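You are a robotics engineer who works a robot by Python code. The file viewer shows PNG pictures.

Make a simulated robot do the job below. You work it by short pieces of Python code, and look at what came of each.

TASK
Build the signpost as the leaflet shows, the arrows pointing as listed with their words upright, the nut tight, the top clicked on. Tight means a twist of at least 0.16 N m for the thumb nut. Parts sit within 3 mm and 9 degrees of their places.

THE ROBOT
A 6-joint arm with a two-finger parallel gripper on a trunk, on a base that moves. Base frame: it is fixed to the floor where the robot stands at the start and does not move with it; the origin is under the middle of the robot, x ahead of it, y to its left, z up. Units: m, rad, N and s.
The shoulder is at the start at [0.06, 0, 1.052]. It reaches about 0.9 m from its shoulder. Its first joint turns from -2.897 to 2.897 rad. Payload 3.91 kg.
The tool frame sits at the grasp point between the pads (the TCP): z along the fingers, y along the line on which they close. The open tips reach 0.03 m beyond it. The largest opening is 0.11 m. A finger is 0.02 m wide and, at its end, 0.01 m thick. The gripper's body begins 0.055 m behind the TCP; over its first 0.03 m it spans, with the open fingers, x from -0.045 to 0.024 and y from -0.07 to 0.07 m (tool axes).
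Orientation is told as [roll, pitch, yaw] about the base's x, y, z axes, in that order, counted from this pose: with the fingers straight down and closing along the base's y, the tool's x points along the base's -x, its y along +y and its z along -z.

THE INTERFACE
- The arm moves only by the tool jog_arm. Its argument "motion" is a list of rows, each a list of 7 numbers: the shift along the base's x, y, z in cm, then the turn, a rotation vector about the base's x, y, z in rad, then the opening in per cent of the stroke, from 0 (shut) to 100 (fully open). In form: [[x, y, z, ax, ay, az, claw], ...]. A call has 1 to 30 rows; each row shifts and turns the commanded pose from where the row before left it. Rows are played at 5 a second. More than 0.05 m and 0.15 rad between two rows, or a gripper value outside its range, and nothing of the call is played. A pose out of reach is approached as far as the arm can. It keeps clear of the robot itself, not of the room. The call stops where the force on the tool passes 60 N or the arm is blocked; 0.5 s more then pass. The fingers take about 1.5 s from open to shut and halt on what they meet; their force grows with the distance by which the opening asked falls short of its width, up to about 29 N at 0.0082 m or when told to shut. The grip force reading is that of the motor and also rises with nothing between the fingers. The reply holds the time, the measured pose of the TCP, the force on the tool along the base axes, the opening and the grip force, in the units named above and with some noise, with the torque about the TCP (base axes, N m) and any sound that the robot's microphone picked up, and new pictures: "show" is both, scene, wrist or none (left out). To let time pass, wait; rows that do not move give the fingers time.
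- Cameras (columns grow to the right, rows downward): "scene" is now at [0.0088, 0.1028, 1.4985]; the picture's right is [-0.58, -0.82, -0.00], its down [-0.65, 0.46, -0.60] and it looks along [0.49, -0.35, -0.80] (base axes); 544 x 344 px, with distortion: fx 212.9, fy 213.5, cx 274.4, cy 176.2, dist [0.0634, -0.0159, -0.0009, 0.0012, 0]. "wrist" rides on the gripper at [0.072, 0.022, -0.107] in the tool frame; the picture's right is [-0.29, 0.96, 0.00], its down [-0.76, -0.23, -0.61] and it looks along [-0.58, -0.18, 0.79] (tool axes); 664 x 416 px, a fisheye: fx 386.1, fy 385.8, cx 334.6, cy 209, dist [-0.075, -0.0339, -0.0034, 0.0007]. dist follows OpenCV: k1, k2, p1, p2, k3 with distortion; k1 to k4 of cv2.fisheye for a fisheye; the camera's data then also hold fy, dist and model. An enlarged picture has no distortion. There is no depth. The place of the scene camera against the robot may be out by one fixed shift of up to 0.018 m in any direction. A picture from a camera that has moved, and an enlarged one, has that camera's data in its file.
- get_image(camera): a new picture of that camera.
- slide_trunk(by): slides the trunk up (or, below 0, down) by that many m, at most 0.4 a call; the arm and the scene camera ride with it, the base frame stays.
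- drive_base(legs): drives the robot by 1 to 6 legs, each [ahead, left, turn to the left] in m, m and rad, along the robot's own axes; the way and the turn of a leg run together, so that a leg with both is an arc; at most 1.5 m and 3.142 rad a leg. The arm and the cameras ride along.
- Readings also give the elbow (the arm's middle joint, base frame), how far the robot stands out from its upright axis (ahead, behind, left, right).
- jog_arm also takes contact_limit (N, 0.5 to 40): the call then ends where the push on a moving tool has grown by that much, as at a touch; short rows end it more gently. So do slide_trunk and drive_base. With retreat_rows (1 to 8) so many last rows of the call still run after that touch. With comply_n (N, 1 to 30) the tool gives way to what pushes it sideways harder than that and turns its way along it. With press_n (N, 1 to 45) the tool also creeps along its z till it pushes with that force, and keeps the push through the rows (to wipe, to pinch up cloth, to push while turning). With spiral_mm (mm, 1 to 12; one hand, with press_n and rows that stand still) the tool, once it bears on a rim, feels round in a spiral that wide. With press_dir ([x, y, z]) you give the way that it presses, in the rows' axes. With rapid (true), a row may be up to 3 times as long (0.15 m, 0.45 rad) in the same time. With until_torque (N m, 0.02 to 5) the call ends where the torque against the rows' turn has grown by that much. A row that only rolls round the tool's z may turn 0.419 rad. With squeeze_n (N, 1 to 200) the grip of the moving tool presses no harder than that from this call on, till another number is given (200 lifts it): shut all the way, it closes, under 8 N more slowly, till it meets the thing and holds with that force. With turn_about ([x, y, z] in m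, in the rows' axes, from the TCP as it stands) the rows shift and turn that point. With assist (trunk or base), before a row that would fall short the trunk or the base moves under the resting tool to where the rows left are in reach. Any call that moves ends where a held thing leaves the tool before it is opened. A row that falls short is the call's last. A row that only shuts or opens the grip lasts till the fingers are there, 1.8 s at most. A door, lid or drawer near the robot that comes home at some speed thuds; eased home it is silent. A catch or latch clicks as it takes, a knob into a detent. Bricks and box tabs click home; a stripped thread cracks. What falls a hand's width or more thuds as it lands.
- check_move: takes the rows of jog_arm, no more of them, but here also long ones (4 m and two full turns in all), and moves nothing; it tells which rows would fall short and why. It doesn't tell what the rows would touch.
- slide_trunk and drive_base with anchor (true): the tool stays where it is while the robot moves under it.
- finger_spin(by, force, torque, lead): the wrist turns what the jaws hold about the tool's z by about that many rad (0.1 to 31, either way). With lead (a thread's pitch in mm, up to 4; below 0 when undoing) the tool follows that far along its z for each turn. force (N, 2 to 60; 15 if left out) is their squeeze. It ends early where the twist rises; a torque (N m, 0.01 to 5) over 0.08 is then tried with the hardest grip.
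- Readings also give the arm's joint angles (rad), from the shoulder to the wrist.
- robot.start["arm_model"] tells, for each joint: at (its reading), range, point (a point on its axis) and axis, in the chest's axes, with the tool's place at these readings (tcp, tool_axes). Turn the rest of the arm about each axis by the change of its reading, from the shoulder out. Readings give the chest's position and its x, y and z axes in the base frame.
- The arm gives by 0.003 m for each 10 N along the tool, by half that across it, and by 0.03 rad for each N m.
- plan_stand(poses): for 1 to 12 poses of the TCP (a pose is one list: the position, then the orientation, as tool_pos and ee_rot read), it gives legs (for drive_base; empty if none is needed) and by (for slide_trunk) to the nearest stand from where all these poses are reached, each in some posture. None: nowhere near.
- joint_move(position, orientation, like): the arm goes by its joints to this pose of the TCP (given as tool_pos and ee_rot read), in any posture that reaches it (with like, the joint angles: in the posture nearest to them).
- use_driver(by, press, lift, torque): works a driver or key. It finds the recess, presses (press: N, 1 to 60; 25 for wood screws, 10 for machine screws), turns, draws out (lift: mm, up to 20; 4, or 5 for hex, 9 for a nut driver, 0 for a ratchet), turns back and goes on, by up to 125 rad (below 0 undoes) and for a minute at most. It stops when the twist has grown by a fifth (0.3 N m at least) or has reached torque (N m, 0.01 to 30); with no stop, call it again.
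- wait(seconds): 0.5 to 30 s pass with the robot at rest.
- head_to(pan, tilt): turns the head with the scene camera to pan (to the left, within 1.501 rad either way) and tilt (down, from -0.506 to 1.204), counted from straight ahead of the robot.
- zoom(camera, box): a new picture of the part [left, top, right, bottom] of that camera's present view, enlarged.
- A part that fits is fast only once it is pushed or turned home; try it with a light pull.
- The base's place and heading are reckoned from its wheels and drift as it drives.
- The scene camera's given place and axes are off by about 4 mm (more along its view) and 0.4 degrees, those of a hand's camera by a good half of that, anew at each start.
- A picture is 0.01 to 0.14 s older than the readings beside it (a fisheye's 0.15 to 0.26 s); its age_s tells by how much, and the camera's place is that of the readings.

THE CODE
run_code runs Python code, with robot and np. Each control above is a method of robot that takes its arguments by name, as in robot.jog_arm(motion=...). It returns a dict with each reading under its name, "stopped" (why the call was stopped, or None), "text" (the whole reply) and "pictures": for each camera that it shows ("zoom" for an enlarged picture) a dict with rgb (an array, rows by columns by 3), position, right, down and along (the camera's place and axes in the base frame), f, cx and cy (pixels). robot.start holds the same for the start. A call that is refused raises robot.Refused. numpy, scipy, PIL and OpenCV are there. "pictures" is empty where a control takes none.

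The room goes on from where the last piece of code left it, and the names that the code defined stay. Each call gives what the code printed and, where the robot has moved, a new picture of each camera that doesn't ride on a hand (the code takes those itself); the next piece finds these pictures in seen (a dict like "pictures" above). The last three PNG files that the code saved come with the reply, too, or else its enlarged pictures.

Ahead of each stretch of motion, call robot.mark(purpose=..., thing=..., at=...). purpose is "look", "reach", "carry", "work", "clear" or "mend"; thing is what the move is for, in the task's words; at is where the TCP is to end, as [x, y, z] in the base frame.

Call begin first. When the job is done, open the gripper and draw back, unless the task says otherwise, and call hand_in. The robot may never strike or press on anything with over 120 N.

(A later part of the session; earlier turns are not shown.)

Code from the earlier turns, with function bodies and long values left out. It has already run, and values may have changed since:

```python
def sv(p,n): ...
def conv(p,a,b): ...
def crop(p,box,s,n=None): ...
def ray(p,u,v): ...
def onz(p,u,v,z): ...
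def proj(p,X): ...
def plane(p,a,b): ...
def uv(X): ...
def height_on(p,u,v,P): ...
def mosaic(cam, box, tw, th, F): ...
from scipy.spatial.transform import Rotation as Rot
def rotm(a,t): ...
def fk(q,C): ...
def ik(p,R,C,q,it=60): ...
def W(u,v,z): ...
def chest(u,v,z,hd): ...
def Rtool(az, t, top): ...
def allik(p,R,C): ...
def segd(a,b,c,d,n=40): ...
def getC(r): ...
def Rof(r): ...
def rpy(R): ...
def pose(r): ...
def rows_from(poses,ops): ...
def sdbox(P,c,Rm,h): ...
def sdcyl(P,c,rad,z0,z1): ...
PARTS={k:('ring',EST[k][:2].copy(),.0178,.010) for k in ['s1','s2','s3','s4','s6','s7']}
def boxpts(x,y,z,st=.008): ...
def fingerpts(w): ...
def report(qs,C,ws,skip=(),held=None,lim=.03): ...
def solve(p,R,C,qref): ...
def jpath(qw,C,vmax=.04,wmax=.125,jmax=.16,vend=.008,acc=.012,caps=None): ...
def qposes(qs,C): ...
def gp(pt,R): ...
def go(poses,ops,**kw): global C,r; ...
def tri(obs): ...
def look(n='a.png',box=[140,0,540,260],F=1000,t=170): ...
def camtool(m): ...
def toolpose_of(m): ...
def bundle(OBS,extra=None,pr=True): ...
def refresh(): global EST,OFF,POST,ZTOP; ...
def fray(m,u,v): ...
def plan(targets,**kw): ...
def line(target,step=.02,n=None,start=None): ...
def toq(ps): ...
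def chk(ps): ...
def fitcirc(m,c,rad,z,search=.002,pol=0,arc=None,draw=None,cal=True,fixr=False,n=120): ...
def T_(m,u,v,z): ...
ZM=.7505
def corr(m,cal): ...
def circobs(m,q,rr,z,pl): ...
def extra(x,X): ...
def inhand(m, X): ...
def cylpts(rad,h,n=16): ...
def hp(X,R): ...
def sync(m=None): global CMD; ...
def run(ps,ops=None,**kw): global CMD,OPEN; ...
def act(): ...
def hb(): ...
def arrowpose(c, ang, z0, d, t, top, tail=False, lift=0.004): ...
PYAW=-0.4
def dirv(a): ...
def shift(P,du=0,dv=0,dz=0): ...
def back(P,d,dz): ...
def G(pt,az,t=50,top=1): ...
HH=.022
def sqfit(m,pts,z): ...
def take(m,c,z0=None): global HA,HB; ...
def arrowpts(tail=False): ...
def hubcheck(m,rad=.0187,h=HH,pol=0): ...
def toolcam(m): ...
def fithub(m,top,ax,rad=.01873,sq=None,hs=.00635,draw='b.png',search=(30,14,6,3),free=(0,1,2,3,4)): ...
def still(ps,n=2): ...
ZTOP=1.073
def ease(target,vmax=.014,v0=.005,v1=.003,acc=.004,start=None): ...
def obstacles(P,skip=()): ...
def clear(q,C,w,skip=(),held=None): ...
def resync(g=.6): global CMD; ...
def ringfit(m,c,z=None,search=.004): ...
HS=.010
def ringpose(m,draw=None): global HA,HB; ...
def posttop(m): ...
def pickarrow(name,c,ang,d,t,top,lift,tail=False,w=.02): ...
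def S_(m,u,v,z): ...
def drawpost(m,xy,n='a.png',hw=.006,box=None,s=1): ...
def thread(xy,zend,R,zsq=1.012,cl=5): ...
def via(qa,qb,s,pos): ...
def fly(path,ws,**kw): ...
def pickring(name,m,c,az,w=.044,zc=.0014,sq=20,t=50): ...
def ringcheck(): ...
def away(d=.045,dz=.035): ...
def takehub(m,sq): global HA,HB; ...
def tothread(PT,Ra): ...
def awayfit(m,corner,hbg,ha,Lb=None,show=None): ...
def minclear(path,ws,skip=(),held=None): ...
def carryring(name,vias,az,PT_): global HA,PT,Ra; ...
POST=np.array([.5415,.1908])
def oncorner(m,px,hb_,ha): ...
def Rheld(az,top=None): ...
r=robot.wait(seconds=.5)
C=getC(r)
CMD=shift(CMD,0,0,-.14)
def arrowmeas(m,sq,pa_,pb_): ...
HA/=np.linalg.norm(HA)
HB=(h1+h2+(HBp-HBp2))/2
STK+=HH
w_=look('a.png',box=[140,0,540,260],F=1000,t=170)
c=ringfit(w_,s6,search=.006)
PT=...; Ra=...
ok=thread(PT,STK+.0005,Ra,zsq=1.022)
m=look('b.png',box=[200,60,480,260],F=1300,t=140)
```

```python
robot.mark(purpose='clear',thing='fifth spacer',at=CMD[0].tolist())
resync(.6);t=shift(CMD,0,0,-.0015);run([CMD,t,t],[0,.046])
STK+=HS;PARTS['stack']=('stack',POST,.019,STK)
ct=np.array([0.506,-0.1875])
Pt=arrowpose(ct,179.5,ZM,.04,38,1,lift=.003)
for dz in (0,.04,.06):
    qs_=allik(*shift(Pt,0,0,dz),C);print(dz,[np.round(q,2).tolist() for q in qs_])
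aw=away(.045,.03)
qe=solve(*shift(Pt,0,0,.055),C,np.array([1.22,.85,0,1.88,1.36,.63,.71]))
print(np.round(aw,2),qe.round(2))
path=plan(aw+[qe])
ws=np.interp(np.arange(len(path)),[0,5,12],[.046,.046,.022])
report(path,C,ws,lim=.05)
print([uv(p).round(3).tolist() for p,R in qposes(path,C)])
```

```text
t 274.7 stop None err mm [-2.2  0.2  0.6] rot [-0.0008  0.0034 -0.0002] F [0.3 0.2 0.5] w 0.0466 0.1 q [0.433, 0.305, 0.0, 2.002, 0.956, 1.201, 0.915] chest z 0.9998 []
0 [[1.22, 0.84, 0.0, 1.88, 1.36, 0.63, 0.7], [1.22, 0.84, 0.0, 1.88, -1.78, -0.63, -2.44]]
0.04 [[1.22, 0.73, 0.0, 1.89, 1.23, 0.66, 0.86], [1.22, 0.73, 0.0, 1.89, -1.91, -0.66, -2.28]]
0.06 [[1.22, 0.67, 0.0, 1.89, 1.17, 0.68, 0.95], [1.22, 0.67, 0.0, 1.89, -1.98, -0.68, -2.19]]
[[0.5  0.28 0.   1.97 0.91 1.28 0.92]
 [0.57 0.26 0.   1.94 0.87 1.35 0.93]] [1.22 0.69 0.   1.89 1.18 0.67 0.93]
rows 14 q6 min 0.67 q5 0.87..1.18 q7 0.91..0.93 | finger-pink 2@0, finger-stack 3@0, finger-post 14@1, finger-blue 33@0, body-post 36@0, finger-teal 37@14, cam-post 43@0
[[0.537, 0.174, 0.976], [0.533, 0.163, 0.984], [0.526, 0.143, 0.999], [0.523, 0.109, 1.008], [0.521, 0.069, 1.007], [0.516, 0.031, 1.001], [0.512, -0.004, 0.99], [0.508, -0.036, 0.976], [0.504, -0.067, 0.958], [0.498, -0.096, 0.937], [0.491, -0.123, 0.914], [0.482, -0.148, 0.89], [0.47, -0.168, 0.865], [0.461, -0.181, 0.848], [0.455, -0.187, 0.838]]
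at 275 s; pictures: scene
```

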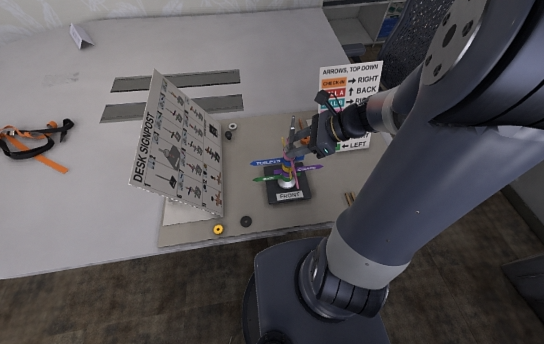

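```python
robot.mark(purpose='reach',thing='teal HALL B arrow',at=Pt[0].tolist())
fly(path,ws)
w_=look('a.png',box=[140,0,540,300],F=1000,t=170)
```

```text
t 278.8 stop None err mm [-3.3 -0.2  0.6] rot [-0.0016  0.0022 -0.0004] F [-0.1  0.1  0.4] w 0.0219 0.1 q [1.23, 0.684, 0.0, 1.897, 1.176, 0.675, 0.922] chest z 1.0 []
   >> ['mean force: [-0.32, 0.21, -0.05]']
at 279 s; pictures: scene, a.png
```

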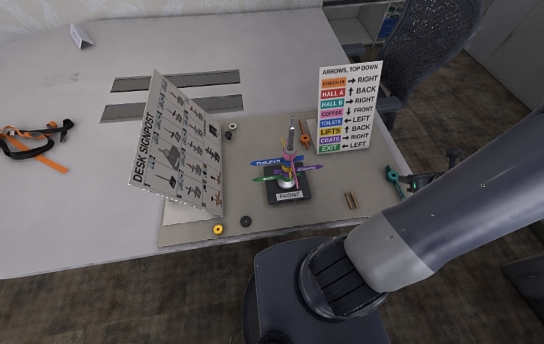

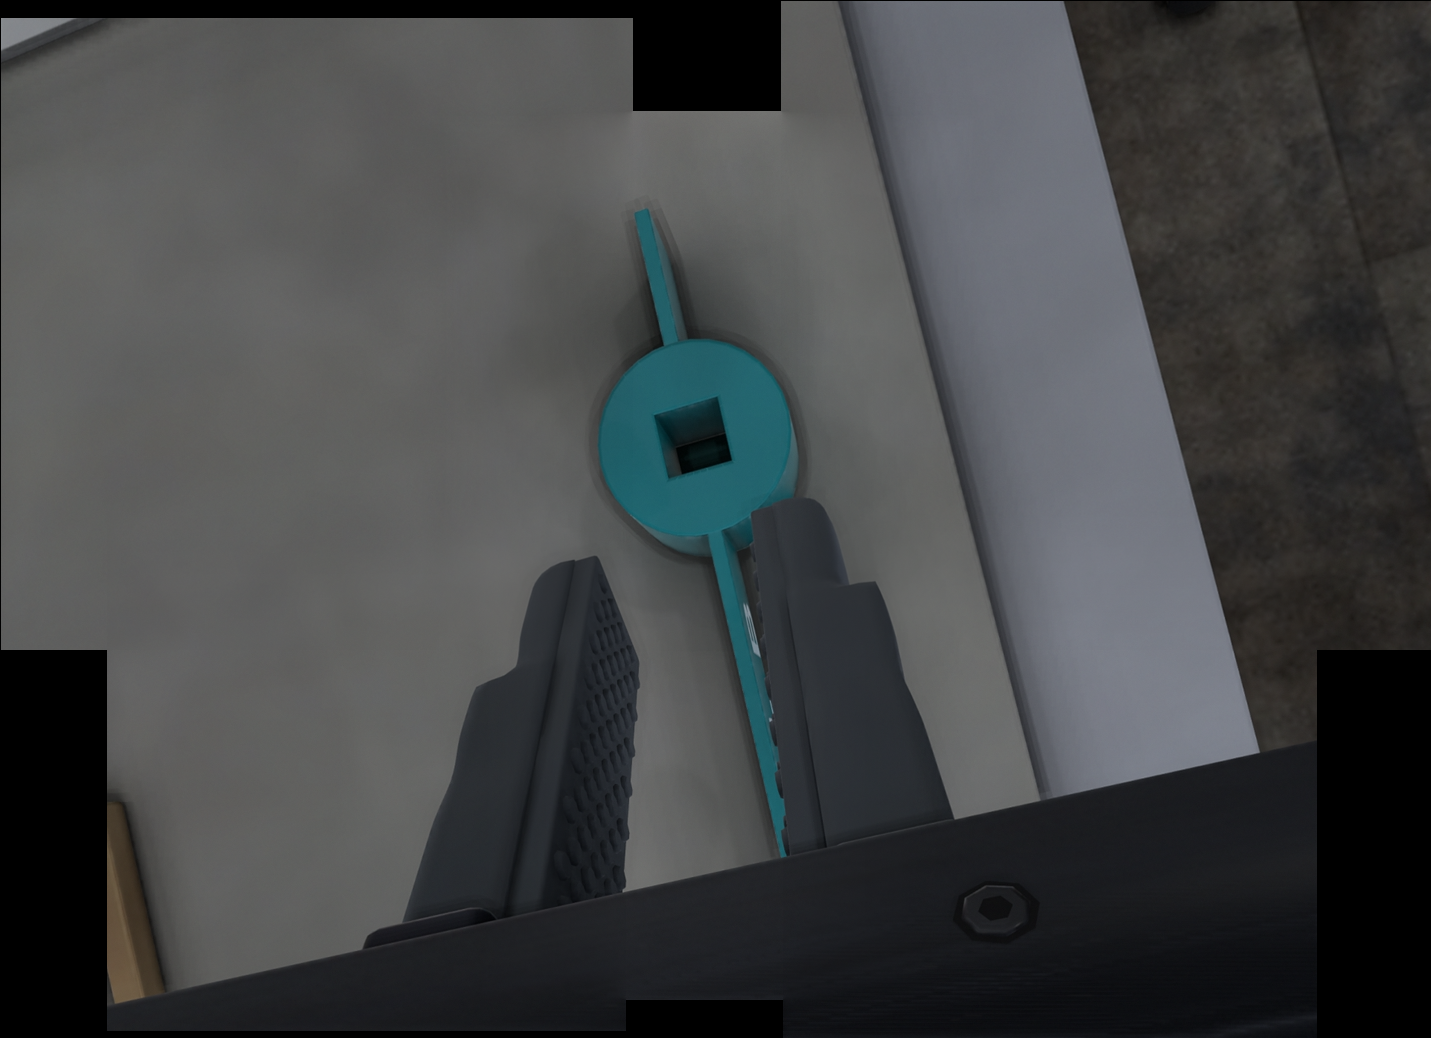

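```python
cg,an,dz=arrowmeas(w_,[(655,415),(717,398),(732,460),(668,478)],(642,212),(778,830))
z=robot.zoom(camera='scene',box=[378,160,418,205])['pictures']['zoom'];sv(z,'b.png')
```

```text
[ 0.50792779 -0.18928513] 178.1859499761043 dz 0.0006826703974567197 [0.0125 0.0124 0.0123 0.0128]
at 279 s; pictures: b.png
```

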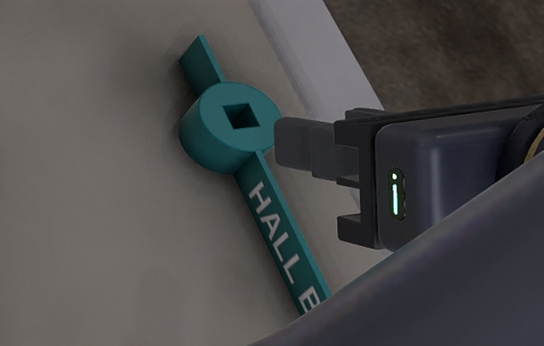

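```python
ok=pickarrow('teal',cg,an,.04,38,1,.003+dz)
m=look('a.png',box=[200,20,480,250],F=1300,t=140)
```

```text
rows 8 q6 min 0.62 q5 1.18..1.39 q7 0.70..0.92 | 
t 281.8 stop None err mm [-2.2 -0.9  0.4] rot [ 0.0017  0.0032 -0.003 ] F [ 0.1 -0.9  0.7] w 0.0199 0.1 q [1.218, 0.84, 0.0, 1.885, 1.381, 0.618, 0.707] chest z 1.0 []
t 283.0 stop None err mm [-0.6  0.6 -0.1] rot [ 0.0033  0.0031 -0.0018] F [0.1 1.4 2.2] w 0.0021 29.1 q [1.216, 0.838, 0.0, 1.885, 1.377, 0.618, 0.714] chest z 1.0 []
   >> ['mean force: [0.24, 0.43, 0.93]']
at 283 s; pictures: scene, a.png
```

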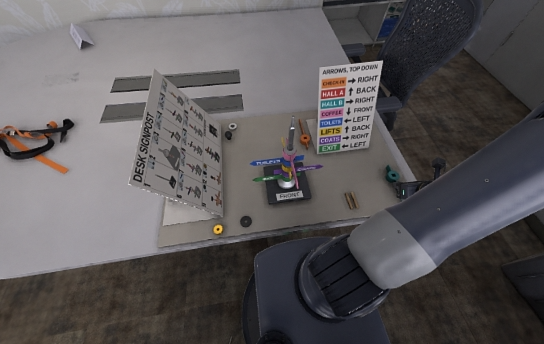

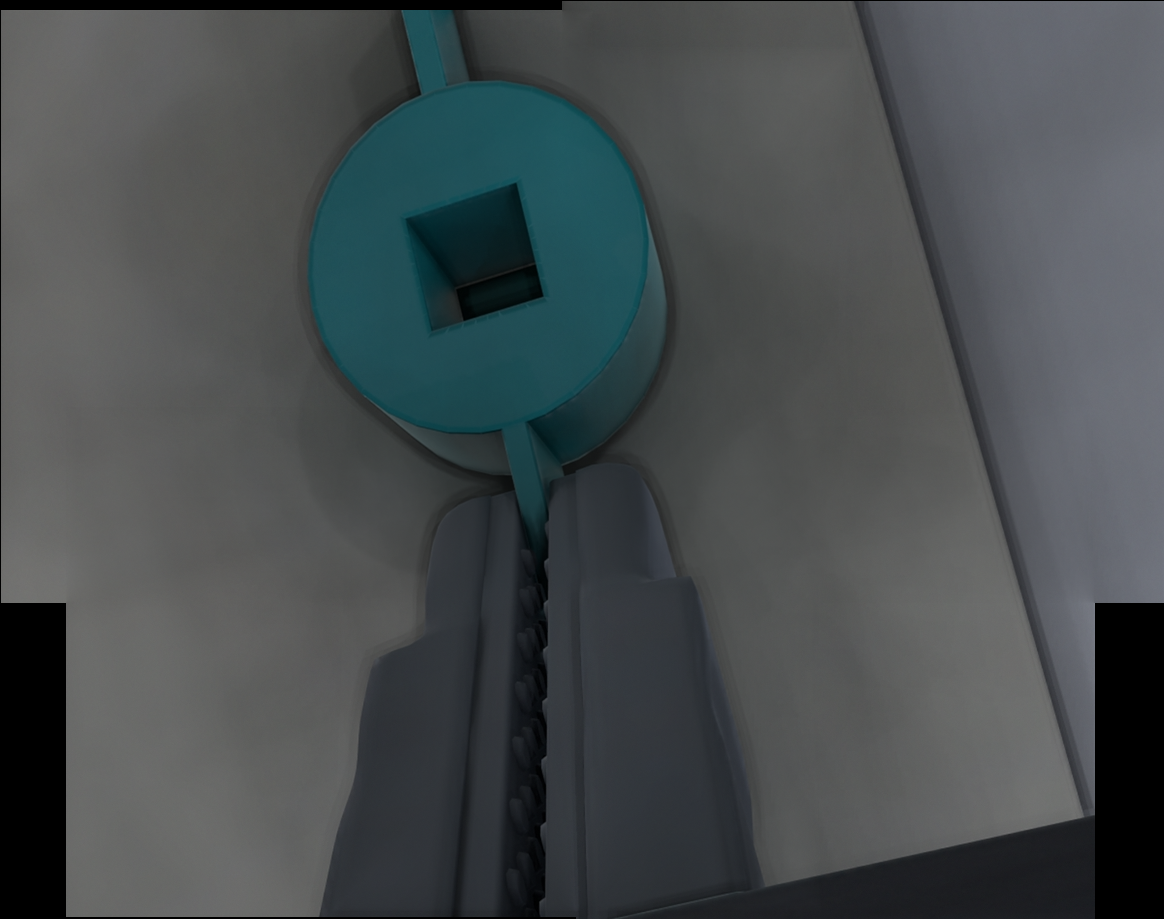

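```python
SQ=[(405,217),(518,181),(545,296),(430,333)]
c_,a_=takehub(m,SQ);print(c_,a_,HB+HA*HH)
Ra=Rheld(90+PYAW);PT=np.array([0.5415,0.1907])
held=arrowpts()
```

```text
in hand [0.0192 0.0007 0.057 ] [ 0.6146 -0.0025 -0.7888]
shift mm [-0.2 -0.2  0.6] pitch deg -0.3 roll 0.2 inl 0.9
[0.03253404 0.00055241 0.04025016] [ 0.61871984  0.00280847 -0.78560669] [0.03268612 0.00070576 0.03965018]
at 283 s; pictures: none, as the robot has not moved
```

```python
Ra=Rheld(90+PYAW);PT=np.array([0.5416,0.1907])
held=arrowpts()
q0=ik(*CMD,C,r['joint angles'])[0]
tg=[shift(CMD,0,0,.03),hp((0.52,-0.15,0.90),Rheld(20)),hp((0.54,-0.02,1.05),Rheld(55)),hp((0.541,0.12,1.102),Rheld(82)),hp((PT[0],PT[1]-.017,ZTOP+.022),Ra),hp((*PT,ZTOP+.008),Ra)]
path=plan(tg,vmax=.03,acc=.005,vend=.004)
report(path,C,.003,held=held,lim=.05)
report(toq(ease(hp((*PT,STK),Ra),start=tg[-1])),C,.022,skip=('stack',),lim=.04)
print(np.round(path[::3],2))
```

```text
rows 24 q6 min 0.07 q5 1.99..2.78 q7 -2.94..-2.48 | held-mat 0@0, finger-mat 4@0, held-post 8@24, finger-post 28@24
rows 11 q6 min 0.81 q5 2.00..2.01 q7 3.58..3.80 | finger-post 18@8, finger-pink 24@11
[[ 0.49  1.29  0.    2.18  2.78  0.07 -2.94]
 [ 0.49  1.2   0.    2.19  2.66  0.09 -2.81]
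 [ 0.48  1.04  0.    2.11  2.34  0.31 -2.59]
 [ 0.43  0.9   0.    1.99  2.13  0.61 -2.5 ]
 [ 0.32  0.8   0.    1.88  2.04  0.87 -2.49]
 [ 0.16  0.72  0.    1.81  2.    1.07 -2.48]
 [-0.05  0.66  0.    1.78  1.99  1.19 -2.5 ]
 [-0.26  0.64  0.    1.8   1.99  1.19 -2.5 ]
 [-0.33  0.63  0.    1.86  2.    1.12 -2.49]]
at 283 s; pictures: none, as the robot has not moved
```

```python
am=robot.start['arm_model']
q0=np.array(am['at'],float)
T=fk(np.array(r['joint angles']),C)[0];p,R=act();print(T[:3,3]-p,T[:3,3]-CMD[0],Rot.from_matrix(T[:3,:3]@R.T).as_rotvec())
print(ik(*CMD,C,r['joint angles']))
path=plan(tg,vmax=.03,acc=.005,vend=.004)
report(path,C,.003,held=held,lim=.05)
report(toq(ease(hp((*PT,STK),Ra),start=tg[-1])),C,.022,skip=('stack',),lim=.04)
print(np.round(path[::3],2))
```

```text
[ 6.84420655e-05 -2.76490677e-04  8.76573111e-04] [-5.67722879e-05  7.53464227e-04  5.86005578e-04] [ 0.00285253  0.00107019 -0.00043513]
(array([1.21600551, 0.84109218, 0.        , 1.88495939, 1.38960079,
       0.61873321, 0.69991072]), np.float64(1.8875119031522857e-05))
rows 24 q6 min 0.62 q5 0.60..1.39 q7 0.70..1.16 | held-mat 0@0, finger-mat 4@0, held-post 8@24, finger-post 28@24
rows 11 q6 min 1.36 q5 0.61..0.62 q7 0.94..1.16 | finger-post 18@8, finger-pink 24@11
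[[1.22 0.84 0.   1.88 1.39 0.62 0.7 ]
 [1.22 0.75 0.   1.9  1.27 0.64 0.84]
 [1.2  0.59 0.   1.82 0.95 0.86 1.06]
 [1.15 0.45 0.   1.69 0.74 1.16 1.14]
 [1.05 0.35 0.   1.59 0.65 1.42 1.16]
 [0.89 0.27 0.   1.52 0.61 1.62 1.16]
 [0.68 0.21 0.   1.48 0.6  1.74 1.15]
 [0.47 0.19 0.   1.5  0.6  1.73 1.15]
 [0.4  0.18 0.   1.56 0.61 1.66 1.16]]
at 283 s; pictures: none, as the robot has not moved
```

```python
robot.mark(purpose='carry',thing='teal HALL B arrow onto the post, pointing right',at=hp((*PT,STK),Ra)[0].tolist())
fly(path,0.0);hb()
m=look('a.png',box=[200,20,480,250],F=1300,t=140)
c_,a_=fithub(m,HB+HA*HH,HA,draw='b.png')
```

```text
t 288.7 stop None err mm [-0.5  2.5  1.6] rot [ 0.0001 -0.0008 -0.0001] F [-0.5  0.5  0.4] w 0.0021 29.0 q [0.393, 0.178, 0.0, 1.562, 0.607, 1.667, 1.161] chest z 0.9989 []
   >> ['mean force: [0.0, -0.02, -0.7]']
held bottom [0.5422 0.192  1.0826] tilt [-0.0016 -0.0012] cmd [0.5416 0.1907 1.081 ]
shift mm [-0.  -0.2  0.5] pitch deg -0.7 roll 0.0 inl 0.99
at 289 s; pictures: scene, a.png, b.png
```

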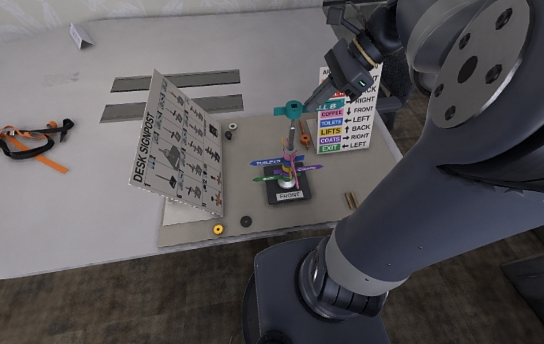

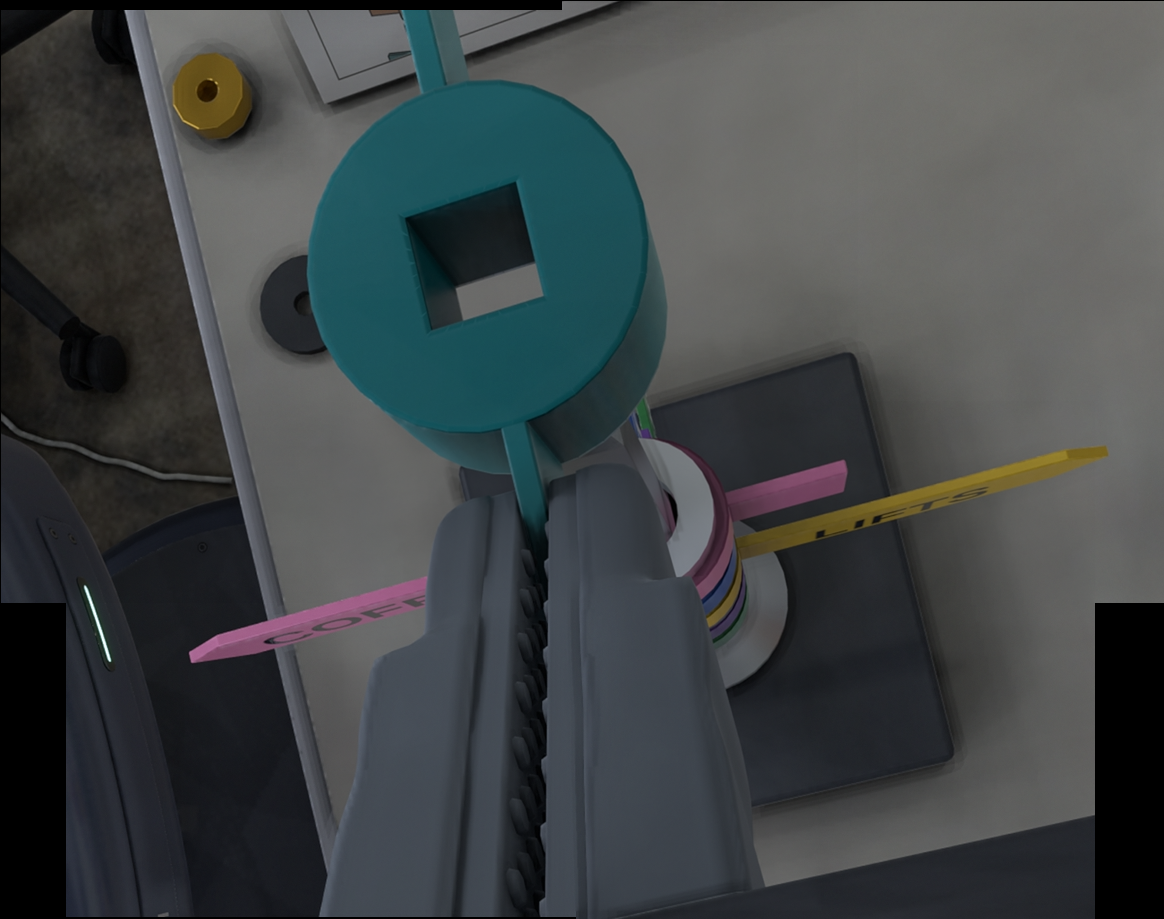

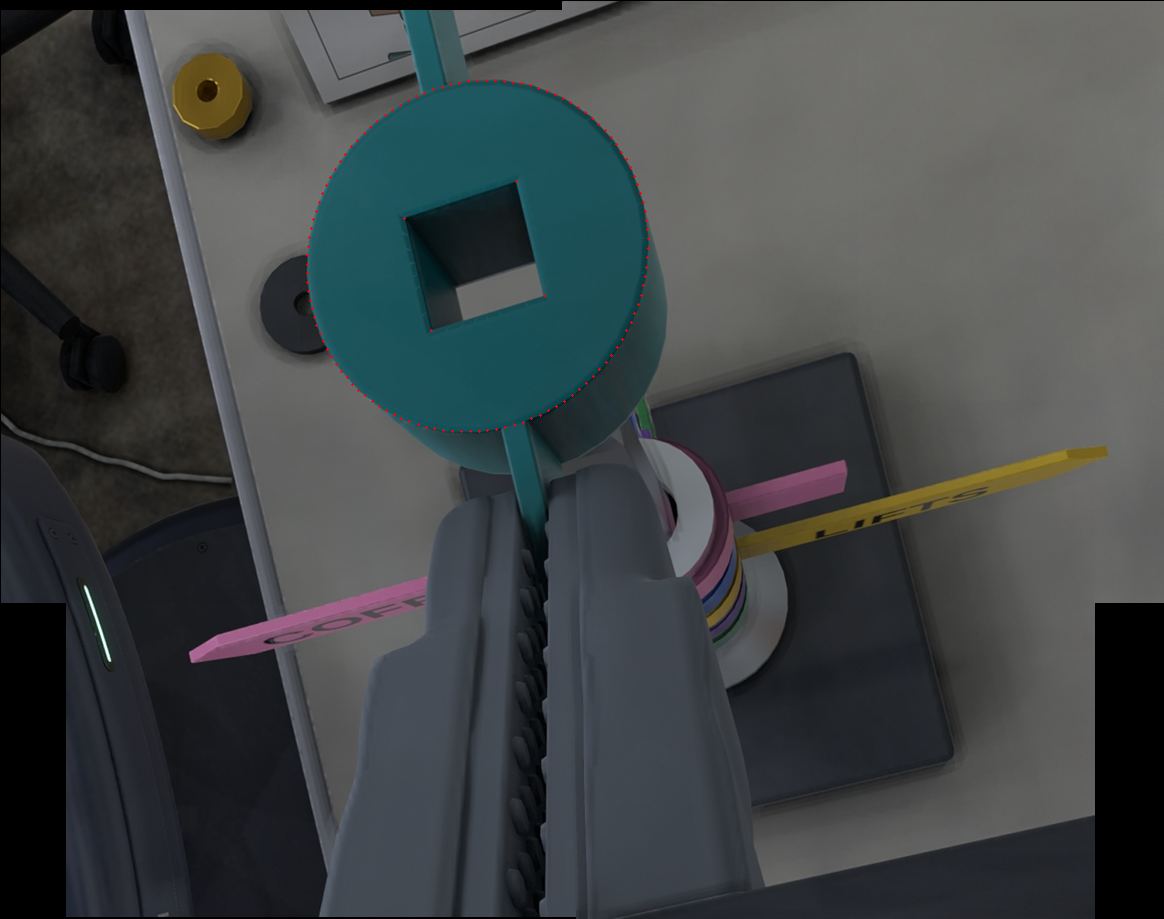

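```python
PT=np.array([0.5414,0.1903])
tothread(PT,Ra)
m=look('a.png',box=[240,40,420,180],F=2000,t=90)
```

```text
t 290.7 stop None err mm [-1.3 -1.6  1.3] rot [-0.0019  0.      0.0025] F [ 0.4 -0.1  0.5] w 0.0021 28.8 q [0.401, 0.204, 0.0, 1.623, 0.602, 1.597, 1.105] chest z 0.9989 []
   >> ['mean force: [0.01, 0.1, -0.51]']
held bottom [0.5427 0.1882 1.0524] tilt [-0.0014 -0.0001] cmd [0.5414 0.1903 1.051 ]
at 291 s; pictures: scene, a.png
```

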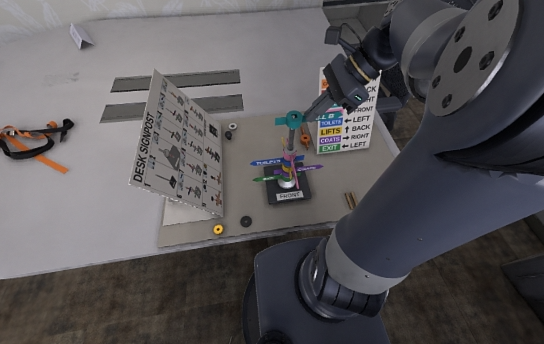

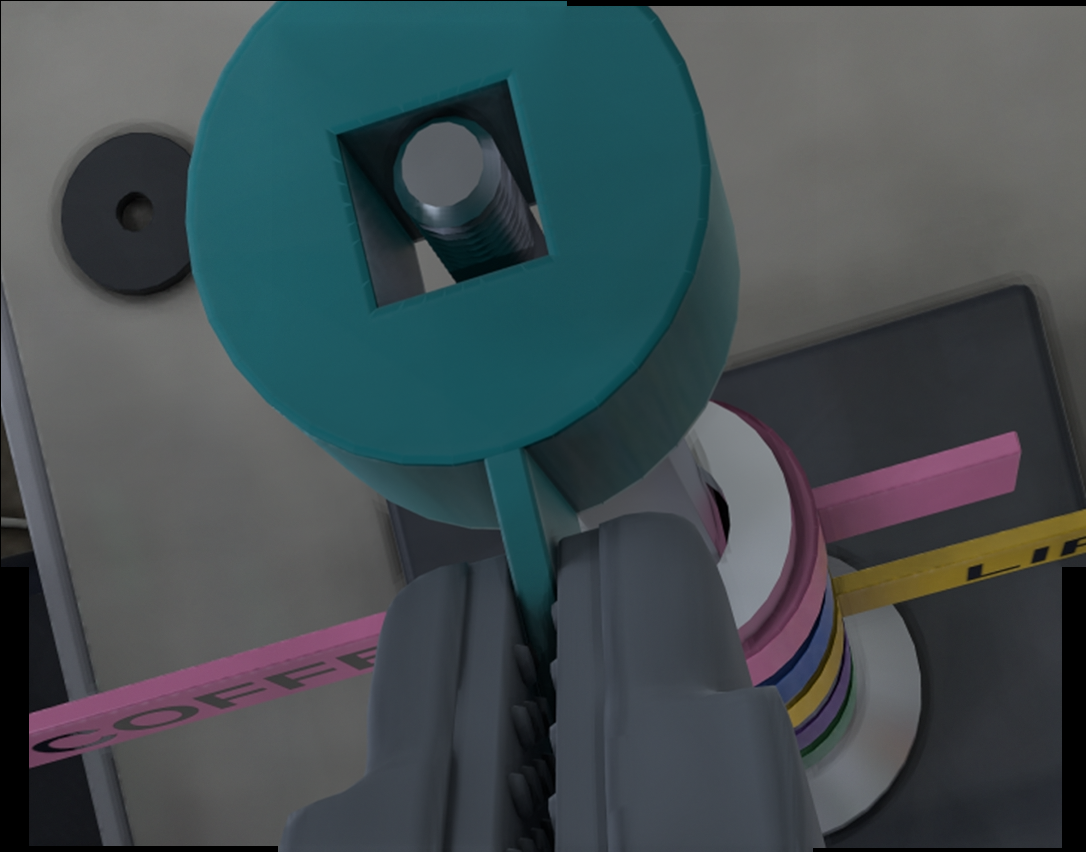

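```python
posttop(m)
PT=np.array([0.5411,0.1921])
ok=thread(PT,STK+.0005,Ra,zsq=1.012)
print(ok)
m=look('a.png',box=[200,20,480,250],F=1300,t=140)
c_,a_=fithub(m,HB+HA*HH,HA,draw=None,search=(14,6,3))
```

```text
post top [0.5429 0.191 ] 0.0029 0.92
t 292.4 stop stopped in row 6: the force on the tool changed by as much as was asked; the commanded pose now lies on the row's line, as far along as the tool got err mm [-0.7  0.7 26.1] rot [-0.0019 -0.0016  0.0013] F [ 0.8 -0.6  1.8] w 0.0021 28.6 q [0.394, 0.215, 0.0, 1.66, 0.606, 1.555, 1.082] chest z 0.9989 []
   >> ["stopped in row 6: the force on the tool changed by as much as was asked; the commanded pose now lies on the row's line, as far along as the tool got"]
held bottom [0.5407 0.1914 1.0359] tilt [-0.0016  0.0004] cmd [0.5411 0.1921 1.0359]
False
shift mm [-0.1 -0.1  0.5] pitch deg -0.6 roll -0.0 inl 0.98
at 292 s; pictures: scene, a.png
```

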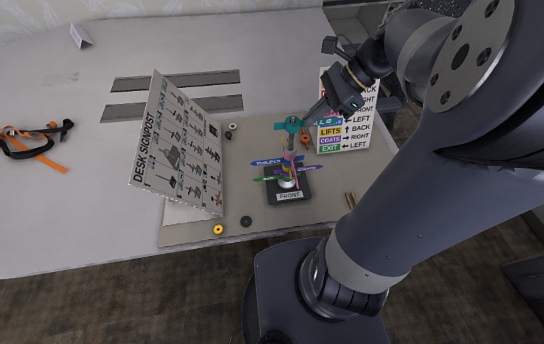

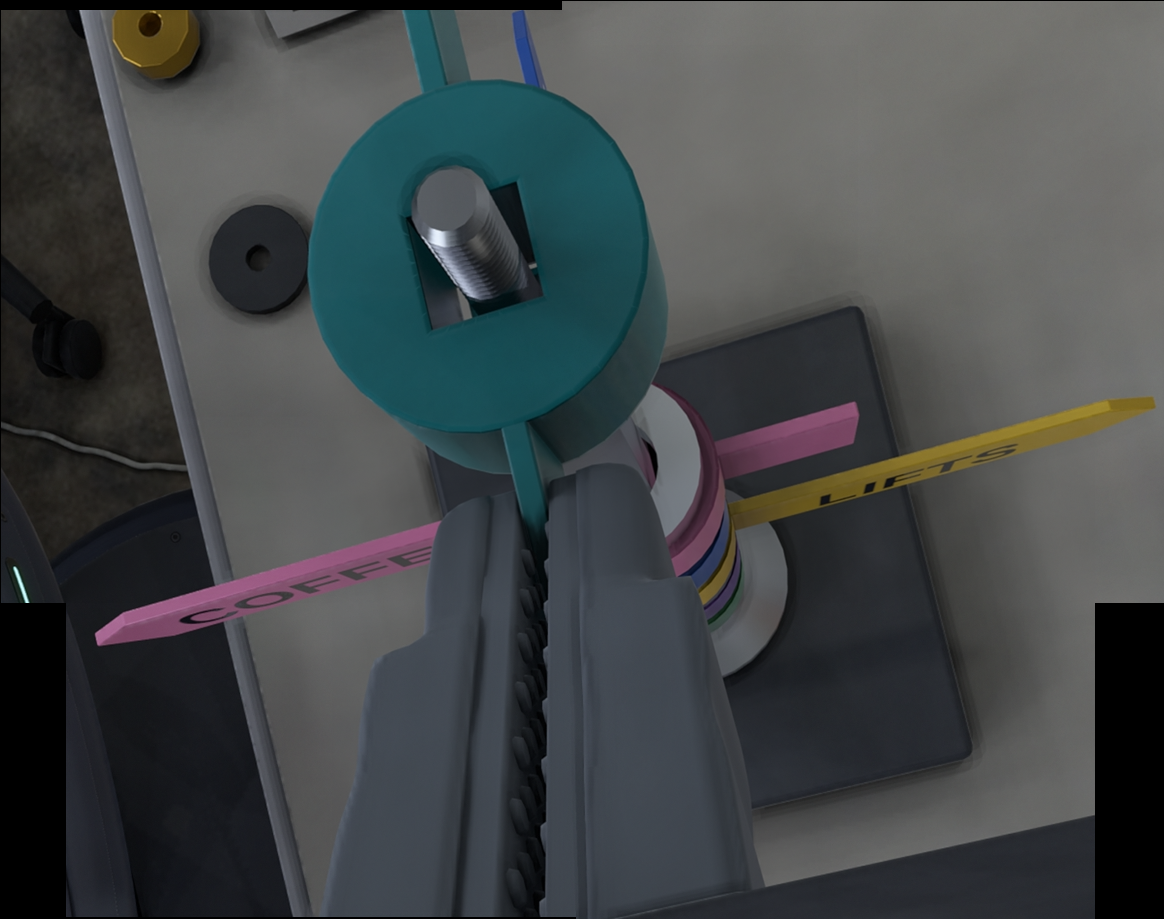

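```python
m=look('a.png',box=[240,40,420,180],F=2000,t=90)
c1,rr,inl=fitcirc(m,(0.5429,0.191),.003,ZTOP,search=.0012,pol=0);print(c1,rr,inl)
p,R=toolpose_of(m);print(uv(p+R@c_),uv(p+R@(c_-a_*HH)))
print(robot.wait(seconds=.5)['text']) if False else None
```

```text
[0.54194062 0.19020556] 0.0036340351402496386 0.7416666666666667
[0.5406 0.1917 1.0574] [0.5406 0.1914 1.0354]
at 292 s; pictures: a.png
```

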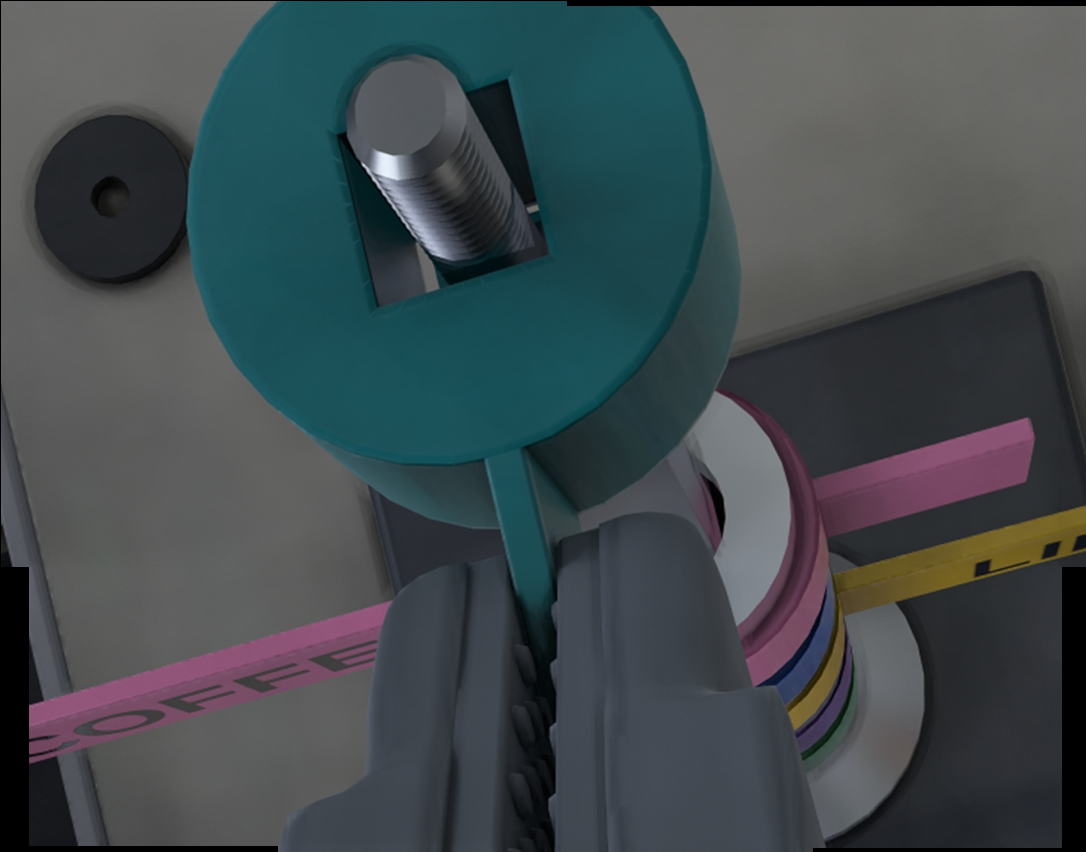

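```python
print(T_(m,403,104,ZTOP))
PT=np.array([0.5425,0.1917])
a_=line(hp((*PT,1.0355),Ra),n=1);b_=line(hp((*PT,1.012),Ra),.0035,start=a_[-1])
run(a_+b_[1:],0.0,contact_limit=5);hb()
if not r['stopped']:
    run(ease(hp((*PT,STK+.0005),Ra)),0.0,comply_n=2.5);hb()
m=look('a.png',box=[200,20,480,250],F=1300,t=140)
c_,a_=fithub(m,HB+HA*HH,HA,draw=None,search=(14,6,3))
```

```text
[0.54171099 0.19102257 1.073     ]
t 294.5 stop None err mm [-1.3 -0.9  0.2] rot [-0.0019  0.      0.0025] F [ 0.1 -1.7 -1.5] w 0.0021 29.0 q [0.393, 0.248, 0.0, 1.7, 0.606, 1.494, 1.042] chest z 0.9989 []
held bottom [0.5426 0.1906 1.0114] tilt [-0.0009  0.0007] cmd [0.5425 0.1917 1.012 ]
t 296.1 stop None err mm [-1.7 -0.9  0.7] rot [-0.0019  0.      0.0025] F [ 0.9 -0.4  0. ] w 0.0021 28.6 q [0.394, 0.328, 0.0, 1.784, 0.62, 1.36, 0.946] chest z 0.9989 []
held bottom [0.5414 0.1907 0.9592] tilt [-0.0006  0.    ] cmd [0.5425 0.1917 0.959 ]
shift mm [-0.1 -0.2  0.5] pitch deg -0.3 roll -0.1 inl 0.93
at 296 s; pictures: scene, a.png
```

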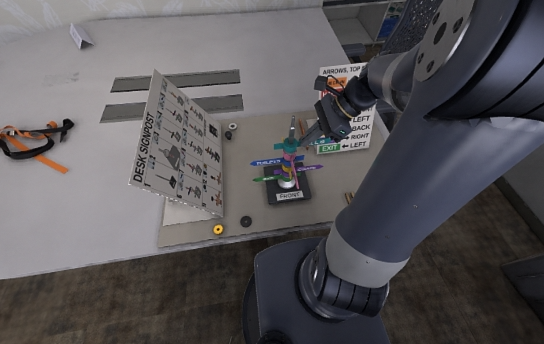

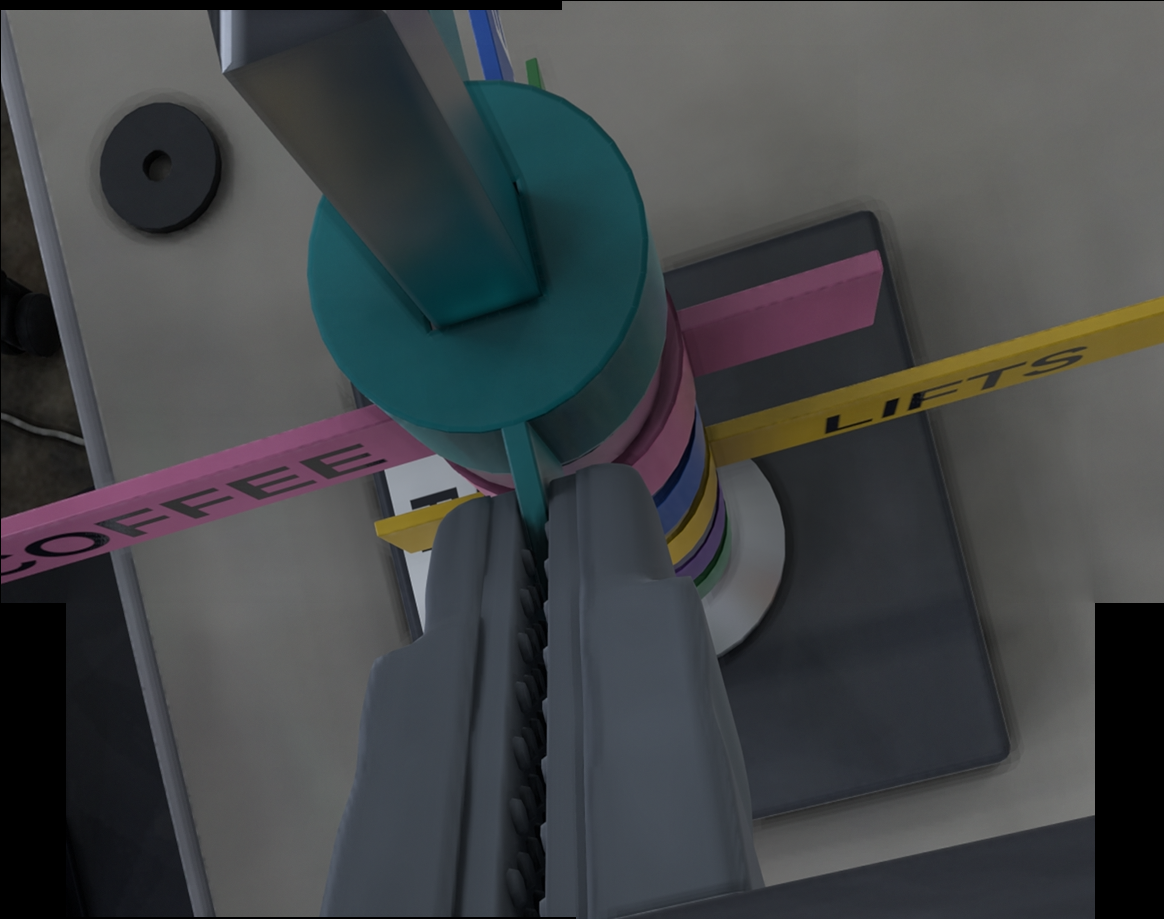

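```python
robot.mark(purpose='clear',thing='teal HALL B arrow',at=CMD[0].tolist())
resync(.6);t=shift(CMD,0,0,-.0015);run([CMD,t,t],[0,.022])
PARTS['teal']=('arrow',POST.copy(),-np.pi/2,STK);STK+=HH;PARTS['stack']=('stack',POST,.019,STK)
s5=np.array([0.7711,-0.2008])
for az in (25,32,40,48):
    P=G((*s5,ZM+.0014),az)
    try:
        qs_=[solve(*shift(P,0,0,dz),C,np.array([.9,1.2,0,.9,.95,1.2,1.1])) for dz in (.05,.025,0)]
        print(az,qs_[-1].round(2));report(qs_,C,.046,skip=('s5','mat'),lim=.04)
    except Exception as e: print(az,'no',e)
```

```text
t 296.8 stop None err mm [-0.8  0.2  1.6] rot [-0.0019  0.0003  0.0011] F [ 0.2 -0.8 -0.6] w 0.0219 0.1 q [0.393, 0.332, 0.0, 1.785, 0.621, 1.356, 0.944] chest z 0.9989 []
25 [0.81 1.27 0.   0.94 1.1  0.95 1.2 ]
rows 2 q6 min 0.95 q5 1.06..1.10 q7 1.20..1.28 | body-list 5@1, finger-listback 10@0, finger-list 15@0
32 [0.82 1.32 0.   0.83 1.02 1.08 1.21]
rows 2 q6 min 1.08 q5 0.99..1.02 q7 1.21..1.27 | body-list 13@2, finger-listback 14@2, finger-list 19@0
40 [0.83 1.39 0.   0.67 0.95 1.23 1.21]
rows 2 q6 min 1.23 q5 0.93..0.95 q7 1.21..1.26 | finger-listback 18@2, body-list 22@2, finger-list 25@0
48 [0.83 1.47 0.   0.49 0.89 1.39 1.21]
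rows 2 q6 min 1.39 q5 0.88..0.89 q7 1.21..1.26 | finger-listback 21@0, finger-list 31@0, body-list 32@2
at 297 s; pictures: scene
```

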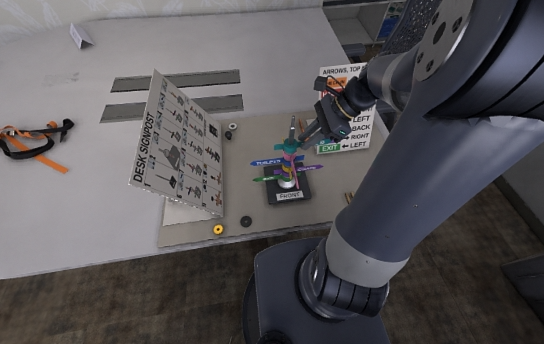

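```python
P=G((*s5,ZM+.0014),42)
aw=away(.025,.04)
qe=solve(*shift(P,0,0,.055),C,np.array([.9,1.2,0,.9,.95,1.2,1.1]))
for vs in ([(.45,(0.585,-0.12,0.985)),(.8,(0.69,-0.222,0.87))],[(.45,(0.58,-0.13,0.99)),(.8,(0.69,-0.235,0.875))]):
    path=plan(aw+[via(aw[-1],qe,s,p) for s,p in vs]+[qe])
    ws=np.interp(np.arange(len(path)),[0,5,14],[.022,.022,.046])
    report(path,C,ws,lim=.04)
print([uv(p).round(3).tolist() for p,R in qposes(path,C)])
```

```text
rows 17 q6 min 1.31 q5 0.59..0.92 q7 0.92..1.26 | finger-teal 6@0, finger-stack 7@0, finger-post 17@0, finger-listback 19@17, finger-pink 23@0, finger-list 23@15, body-teal 28@0, body-list 34@17
rows 17 q6 min 1.31 q5 0.59..0.92 q7 0.92..1.26 | finger-teal 6@0, finger-stack 7@0, finger-post 17@0, finger-listback 19@17, finger-pink 23@0, finger-list 26@17, body-teal 28@0, body-list 34@17
[[0.541, 0.141, 0.991], [0.541, 0.134, 1.003], [0.54, 0.121, 1.025], [0.551, 0.091, 1.044], [0.56, 0.053, 1.05], [0.564, 0.013, 1.047], [0.566, -0.026, 1.038], [0.566, -0.064, 1.025], [0.568, -0.1, 1.008], [0.581, -0.132, 0.989], [0.605, -0.158, 0.97], [0.629, -0.183, 0.95], [0.653, -0.206, 0.928], [0.675, -0.225, 0.901], [0.694, -0.235, 0.868], [0.724, -0.227, 0.848], [0.747, -0.218, 0.838], [0.759, -0.212, 0.834]]
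at 297 s; pictures: none, as the robot has not moved
```

```python
robot.mark(purpose='reach',thing='sixth spacer',at=P[0].tolist())
fly(path,ws)
w_=look('a.png',box=[140,0,540,260],F=1000,t=170)
c=ringfit(w_,s5,search=.005)
full=robot.get_image(camera='wrist')['pictures']['wrist'];sv(full,'b.png')
```

```text
t 301.5 stop None err mm [-1.9 -0.6  2.3] rot [ 0.0021  0.0015 -0.0049] F [ 0.4 -0.3 -0.5] w 0.0462 0.1 q [0.826, 1.297, 0.0, 0.675, 0.918, 1.304, 1.269] chest z 1.0004 []
   >> ['mean force: [-0.01, -0.13, 0.01]']
ring [ 0.7699 -0.1978] 0.00906 1.0 | [ 0.7699 -0.1978] 0.01688 1.0
at 302 s; pictures: scene, a.png, b.png
```

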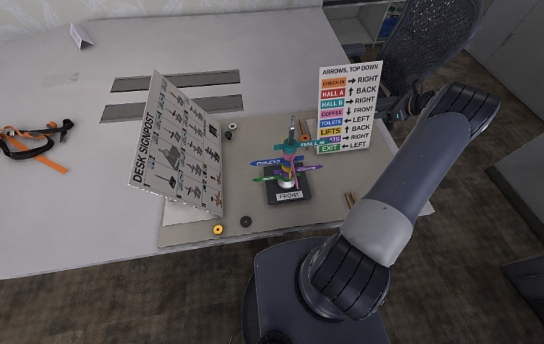

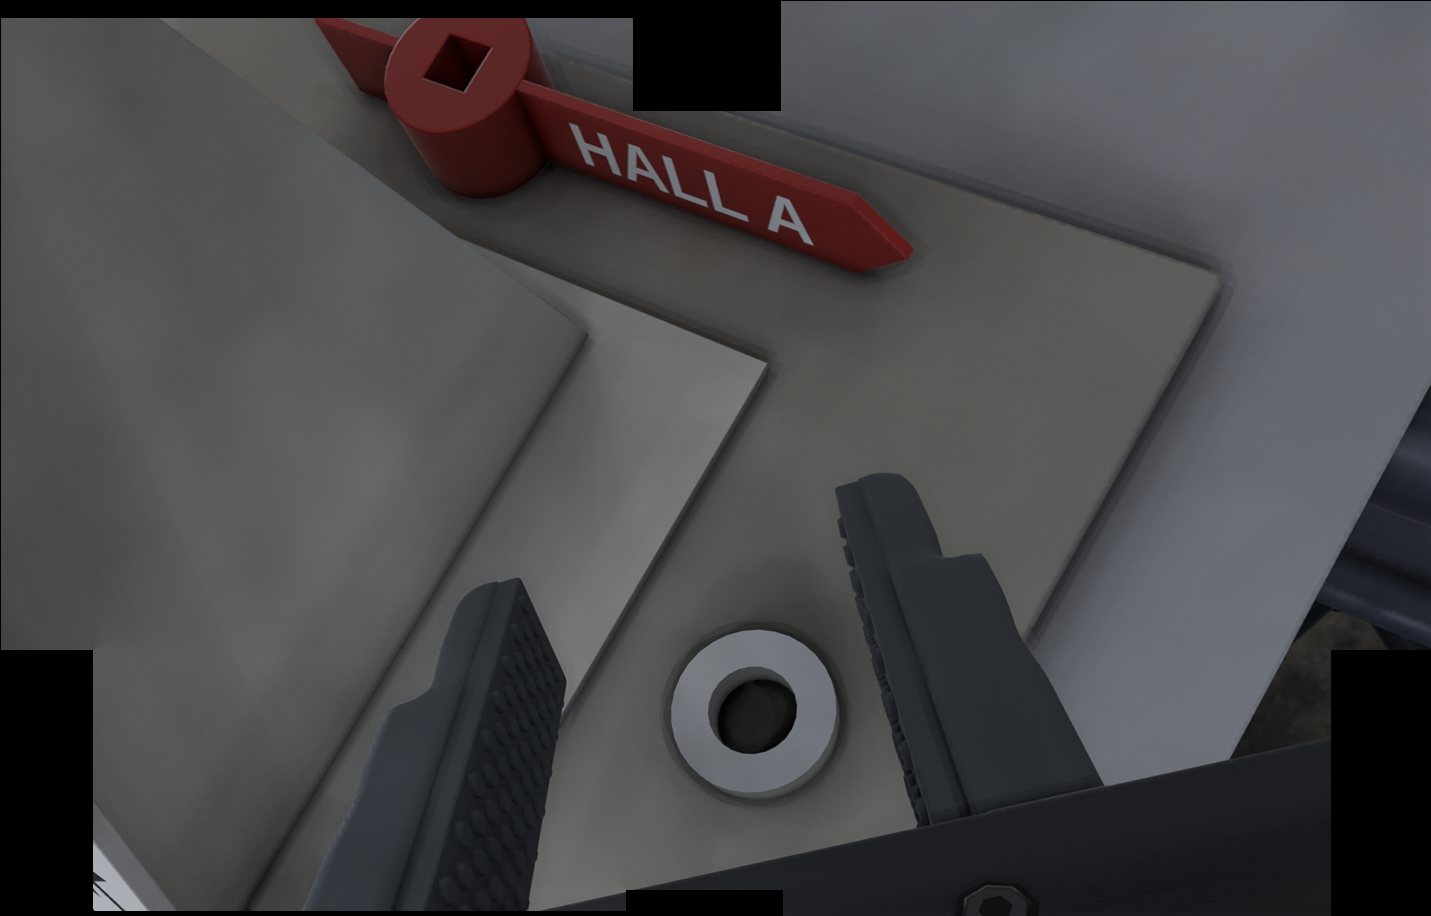

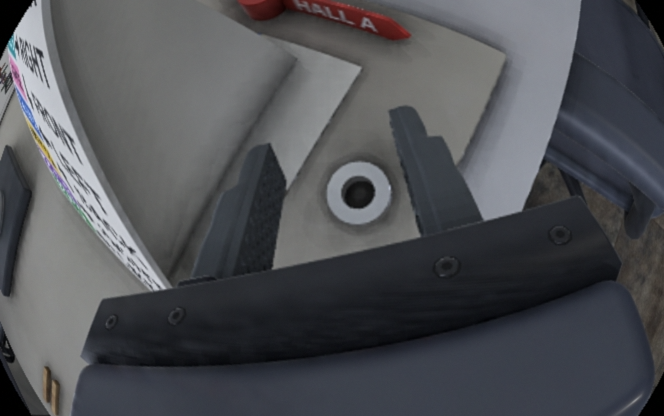

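```python
wred=w_
cg,sd=sqfit(w_,[(452,35),(492,48),(464,93),(423,80)],ZM+HH);print(cg,sd)
print('tip',T_(w_,911,252,ZM+.011),'bevel',T_(w_,852,196,ZM+HH),'tail',T_(w_,316,19,ZM+HH),'bottom',T_(w_,860,271,ZM))
for p in [(767,363),(588,335),(460,237),(570,712),(1219,273),(248,900)]: print(p,T_(w_,*p,ZM+.003).round(4))
m=pickring('s5',w_,c,42)
```

```text
[ 0.87204884 -0.06151778] [0.013  0.0121 0.0127 0.0123]
tip [ 0.87226412 -0.17928709  0.7615    ] bevel [ 0.87226581 -0.16599572  0.7725    ] tail [ 0.87133247 -0.01665412  0.7725    ] bottom [ 0.87123108 -0.16694339  0.7505    ]
(767, 363) [ 0.8417 -0.1597  0.7535]
(588, 335) [ 0.8318 -0.1165  0.7535]
(460, 237) [ 0.8423 -0.0707  0.7535]
(570, 712) [ 0.7519 -0.1605  0.7535]
(1219, 273) [ 0.8951 -0.2369  0.7535]
(248, 900) [ 0.6789 -0.1148  0.7535]
height offset mm 2.3
rows 10 q6 min 1.26 q5 0.92..0.94 q7 1.20..1.26 | finger-listback 18@5
t 304.7 stop None err mm [-0.3 -0.9  0.2] rot [ 0.0023  0.0003 -0.0066] F [0.4 0.3 0.1] w 0.0442 0.0 q [0.824, 1.393, 0.0, 0.653, 0.937, 1.258, 1.208] chest z 1.0004 []
t 306.0 stop None err mm [-0.3 -0.2  0.2] rot [ 0.0044 -0.0059  0.0033] F [-0.2 -0.2  0.2] w 0.0329 19.1 q [0.826, 1.396, 0.0, 0.648, 0.939, 1.269, 1.199] chest z 1.0004 []
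   >> ['mean force: [0.47, -0.24, 0.33]']
ring [ 0.7698 -0.1978] 0.0091 1.0 | [ 0.7698 -0.1979] 0.01689 0.81
dz 1.8
in hand [-0.0117  0.0004  0.0309] [ 0.7726  0.0008 -0.6349]
at 306 s; pictures: scene, a.png
```

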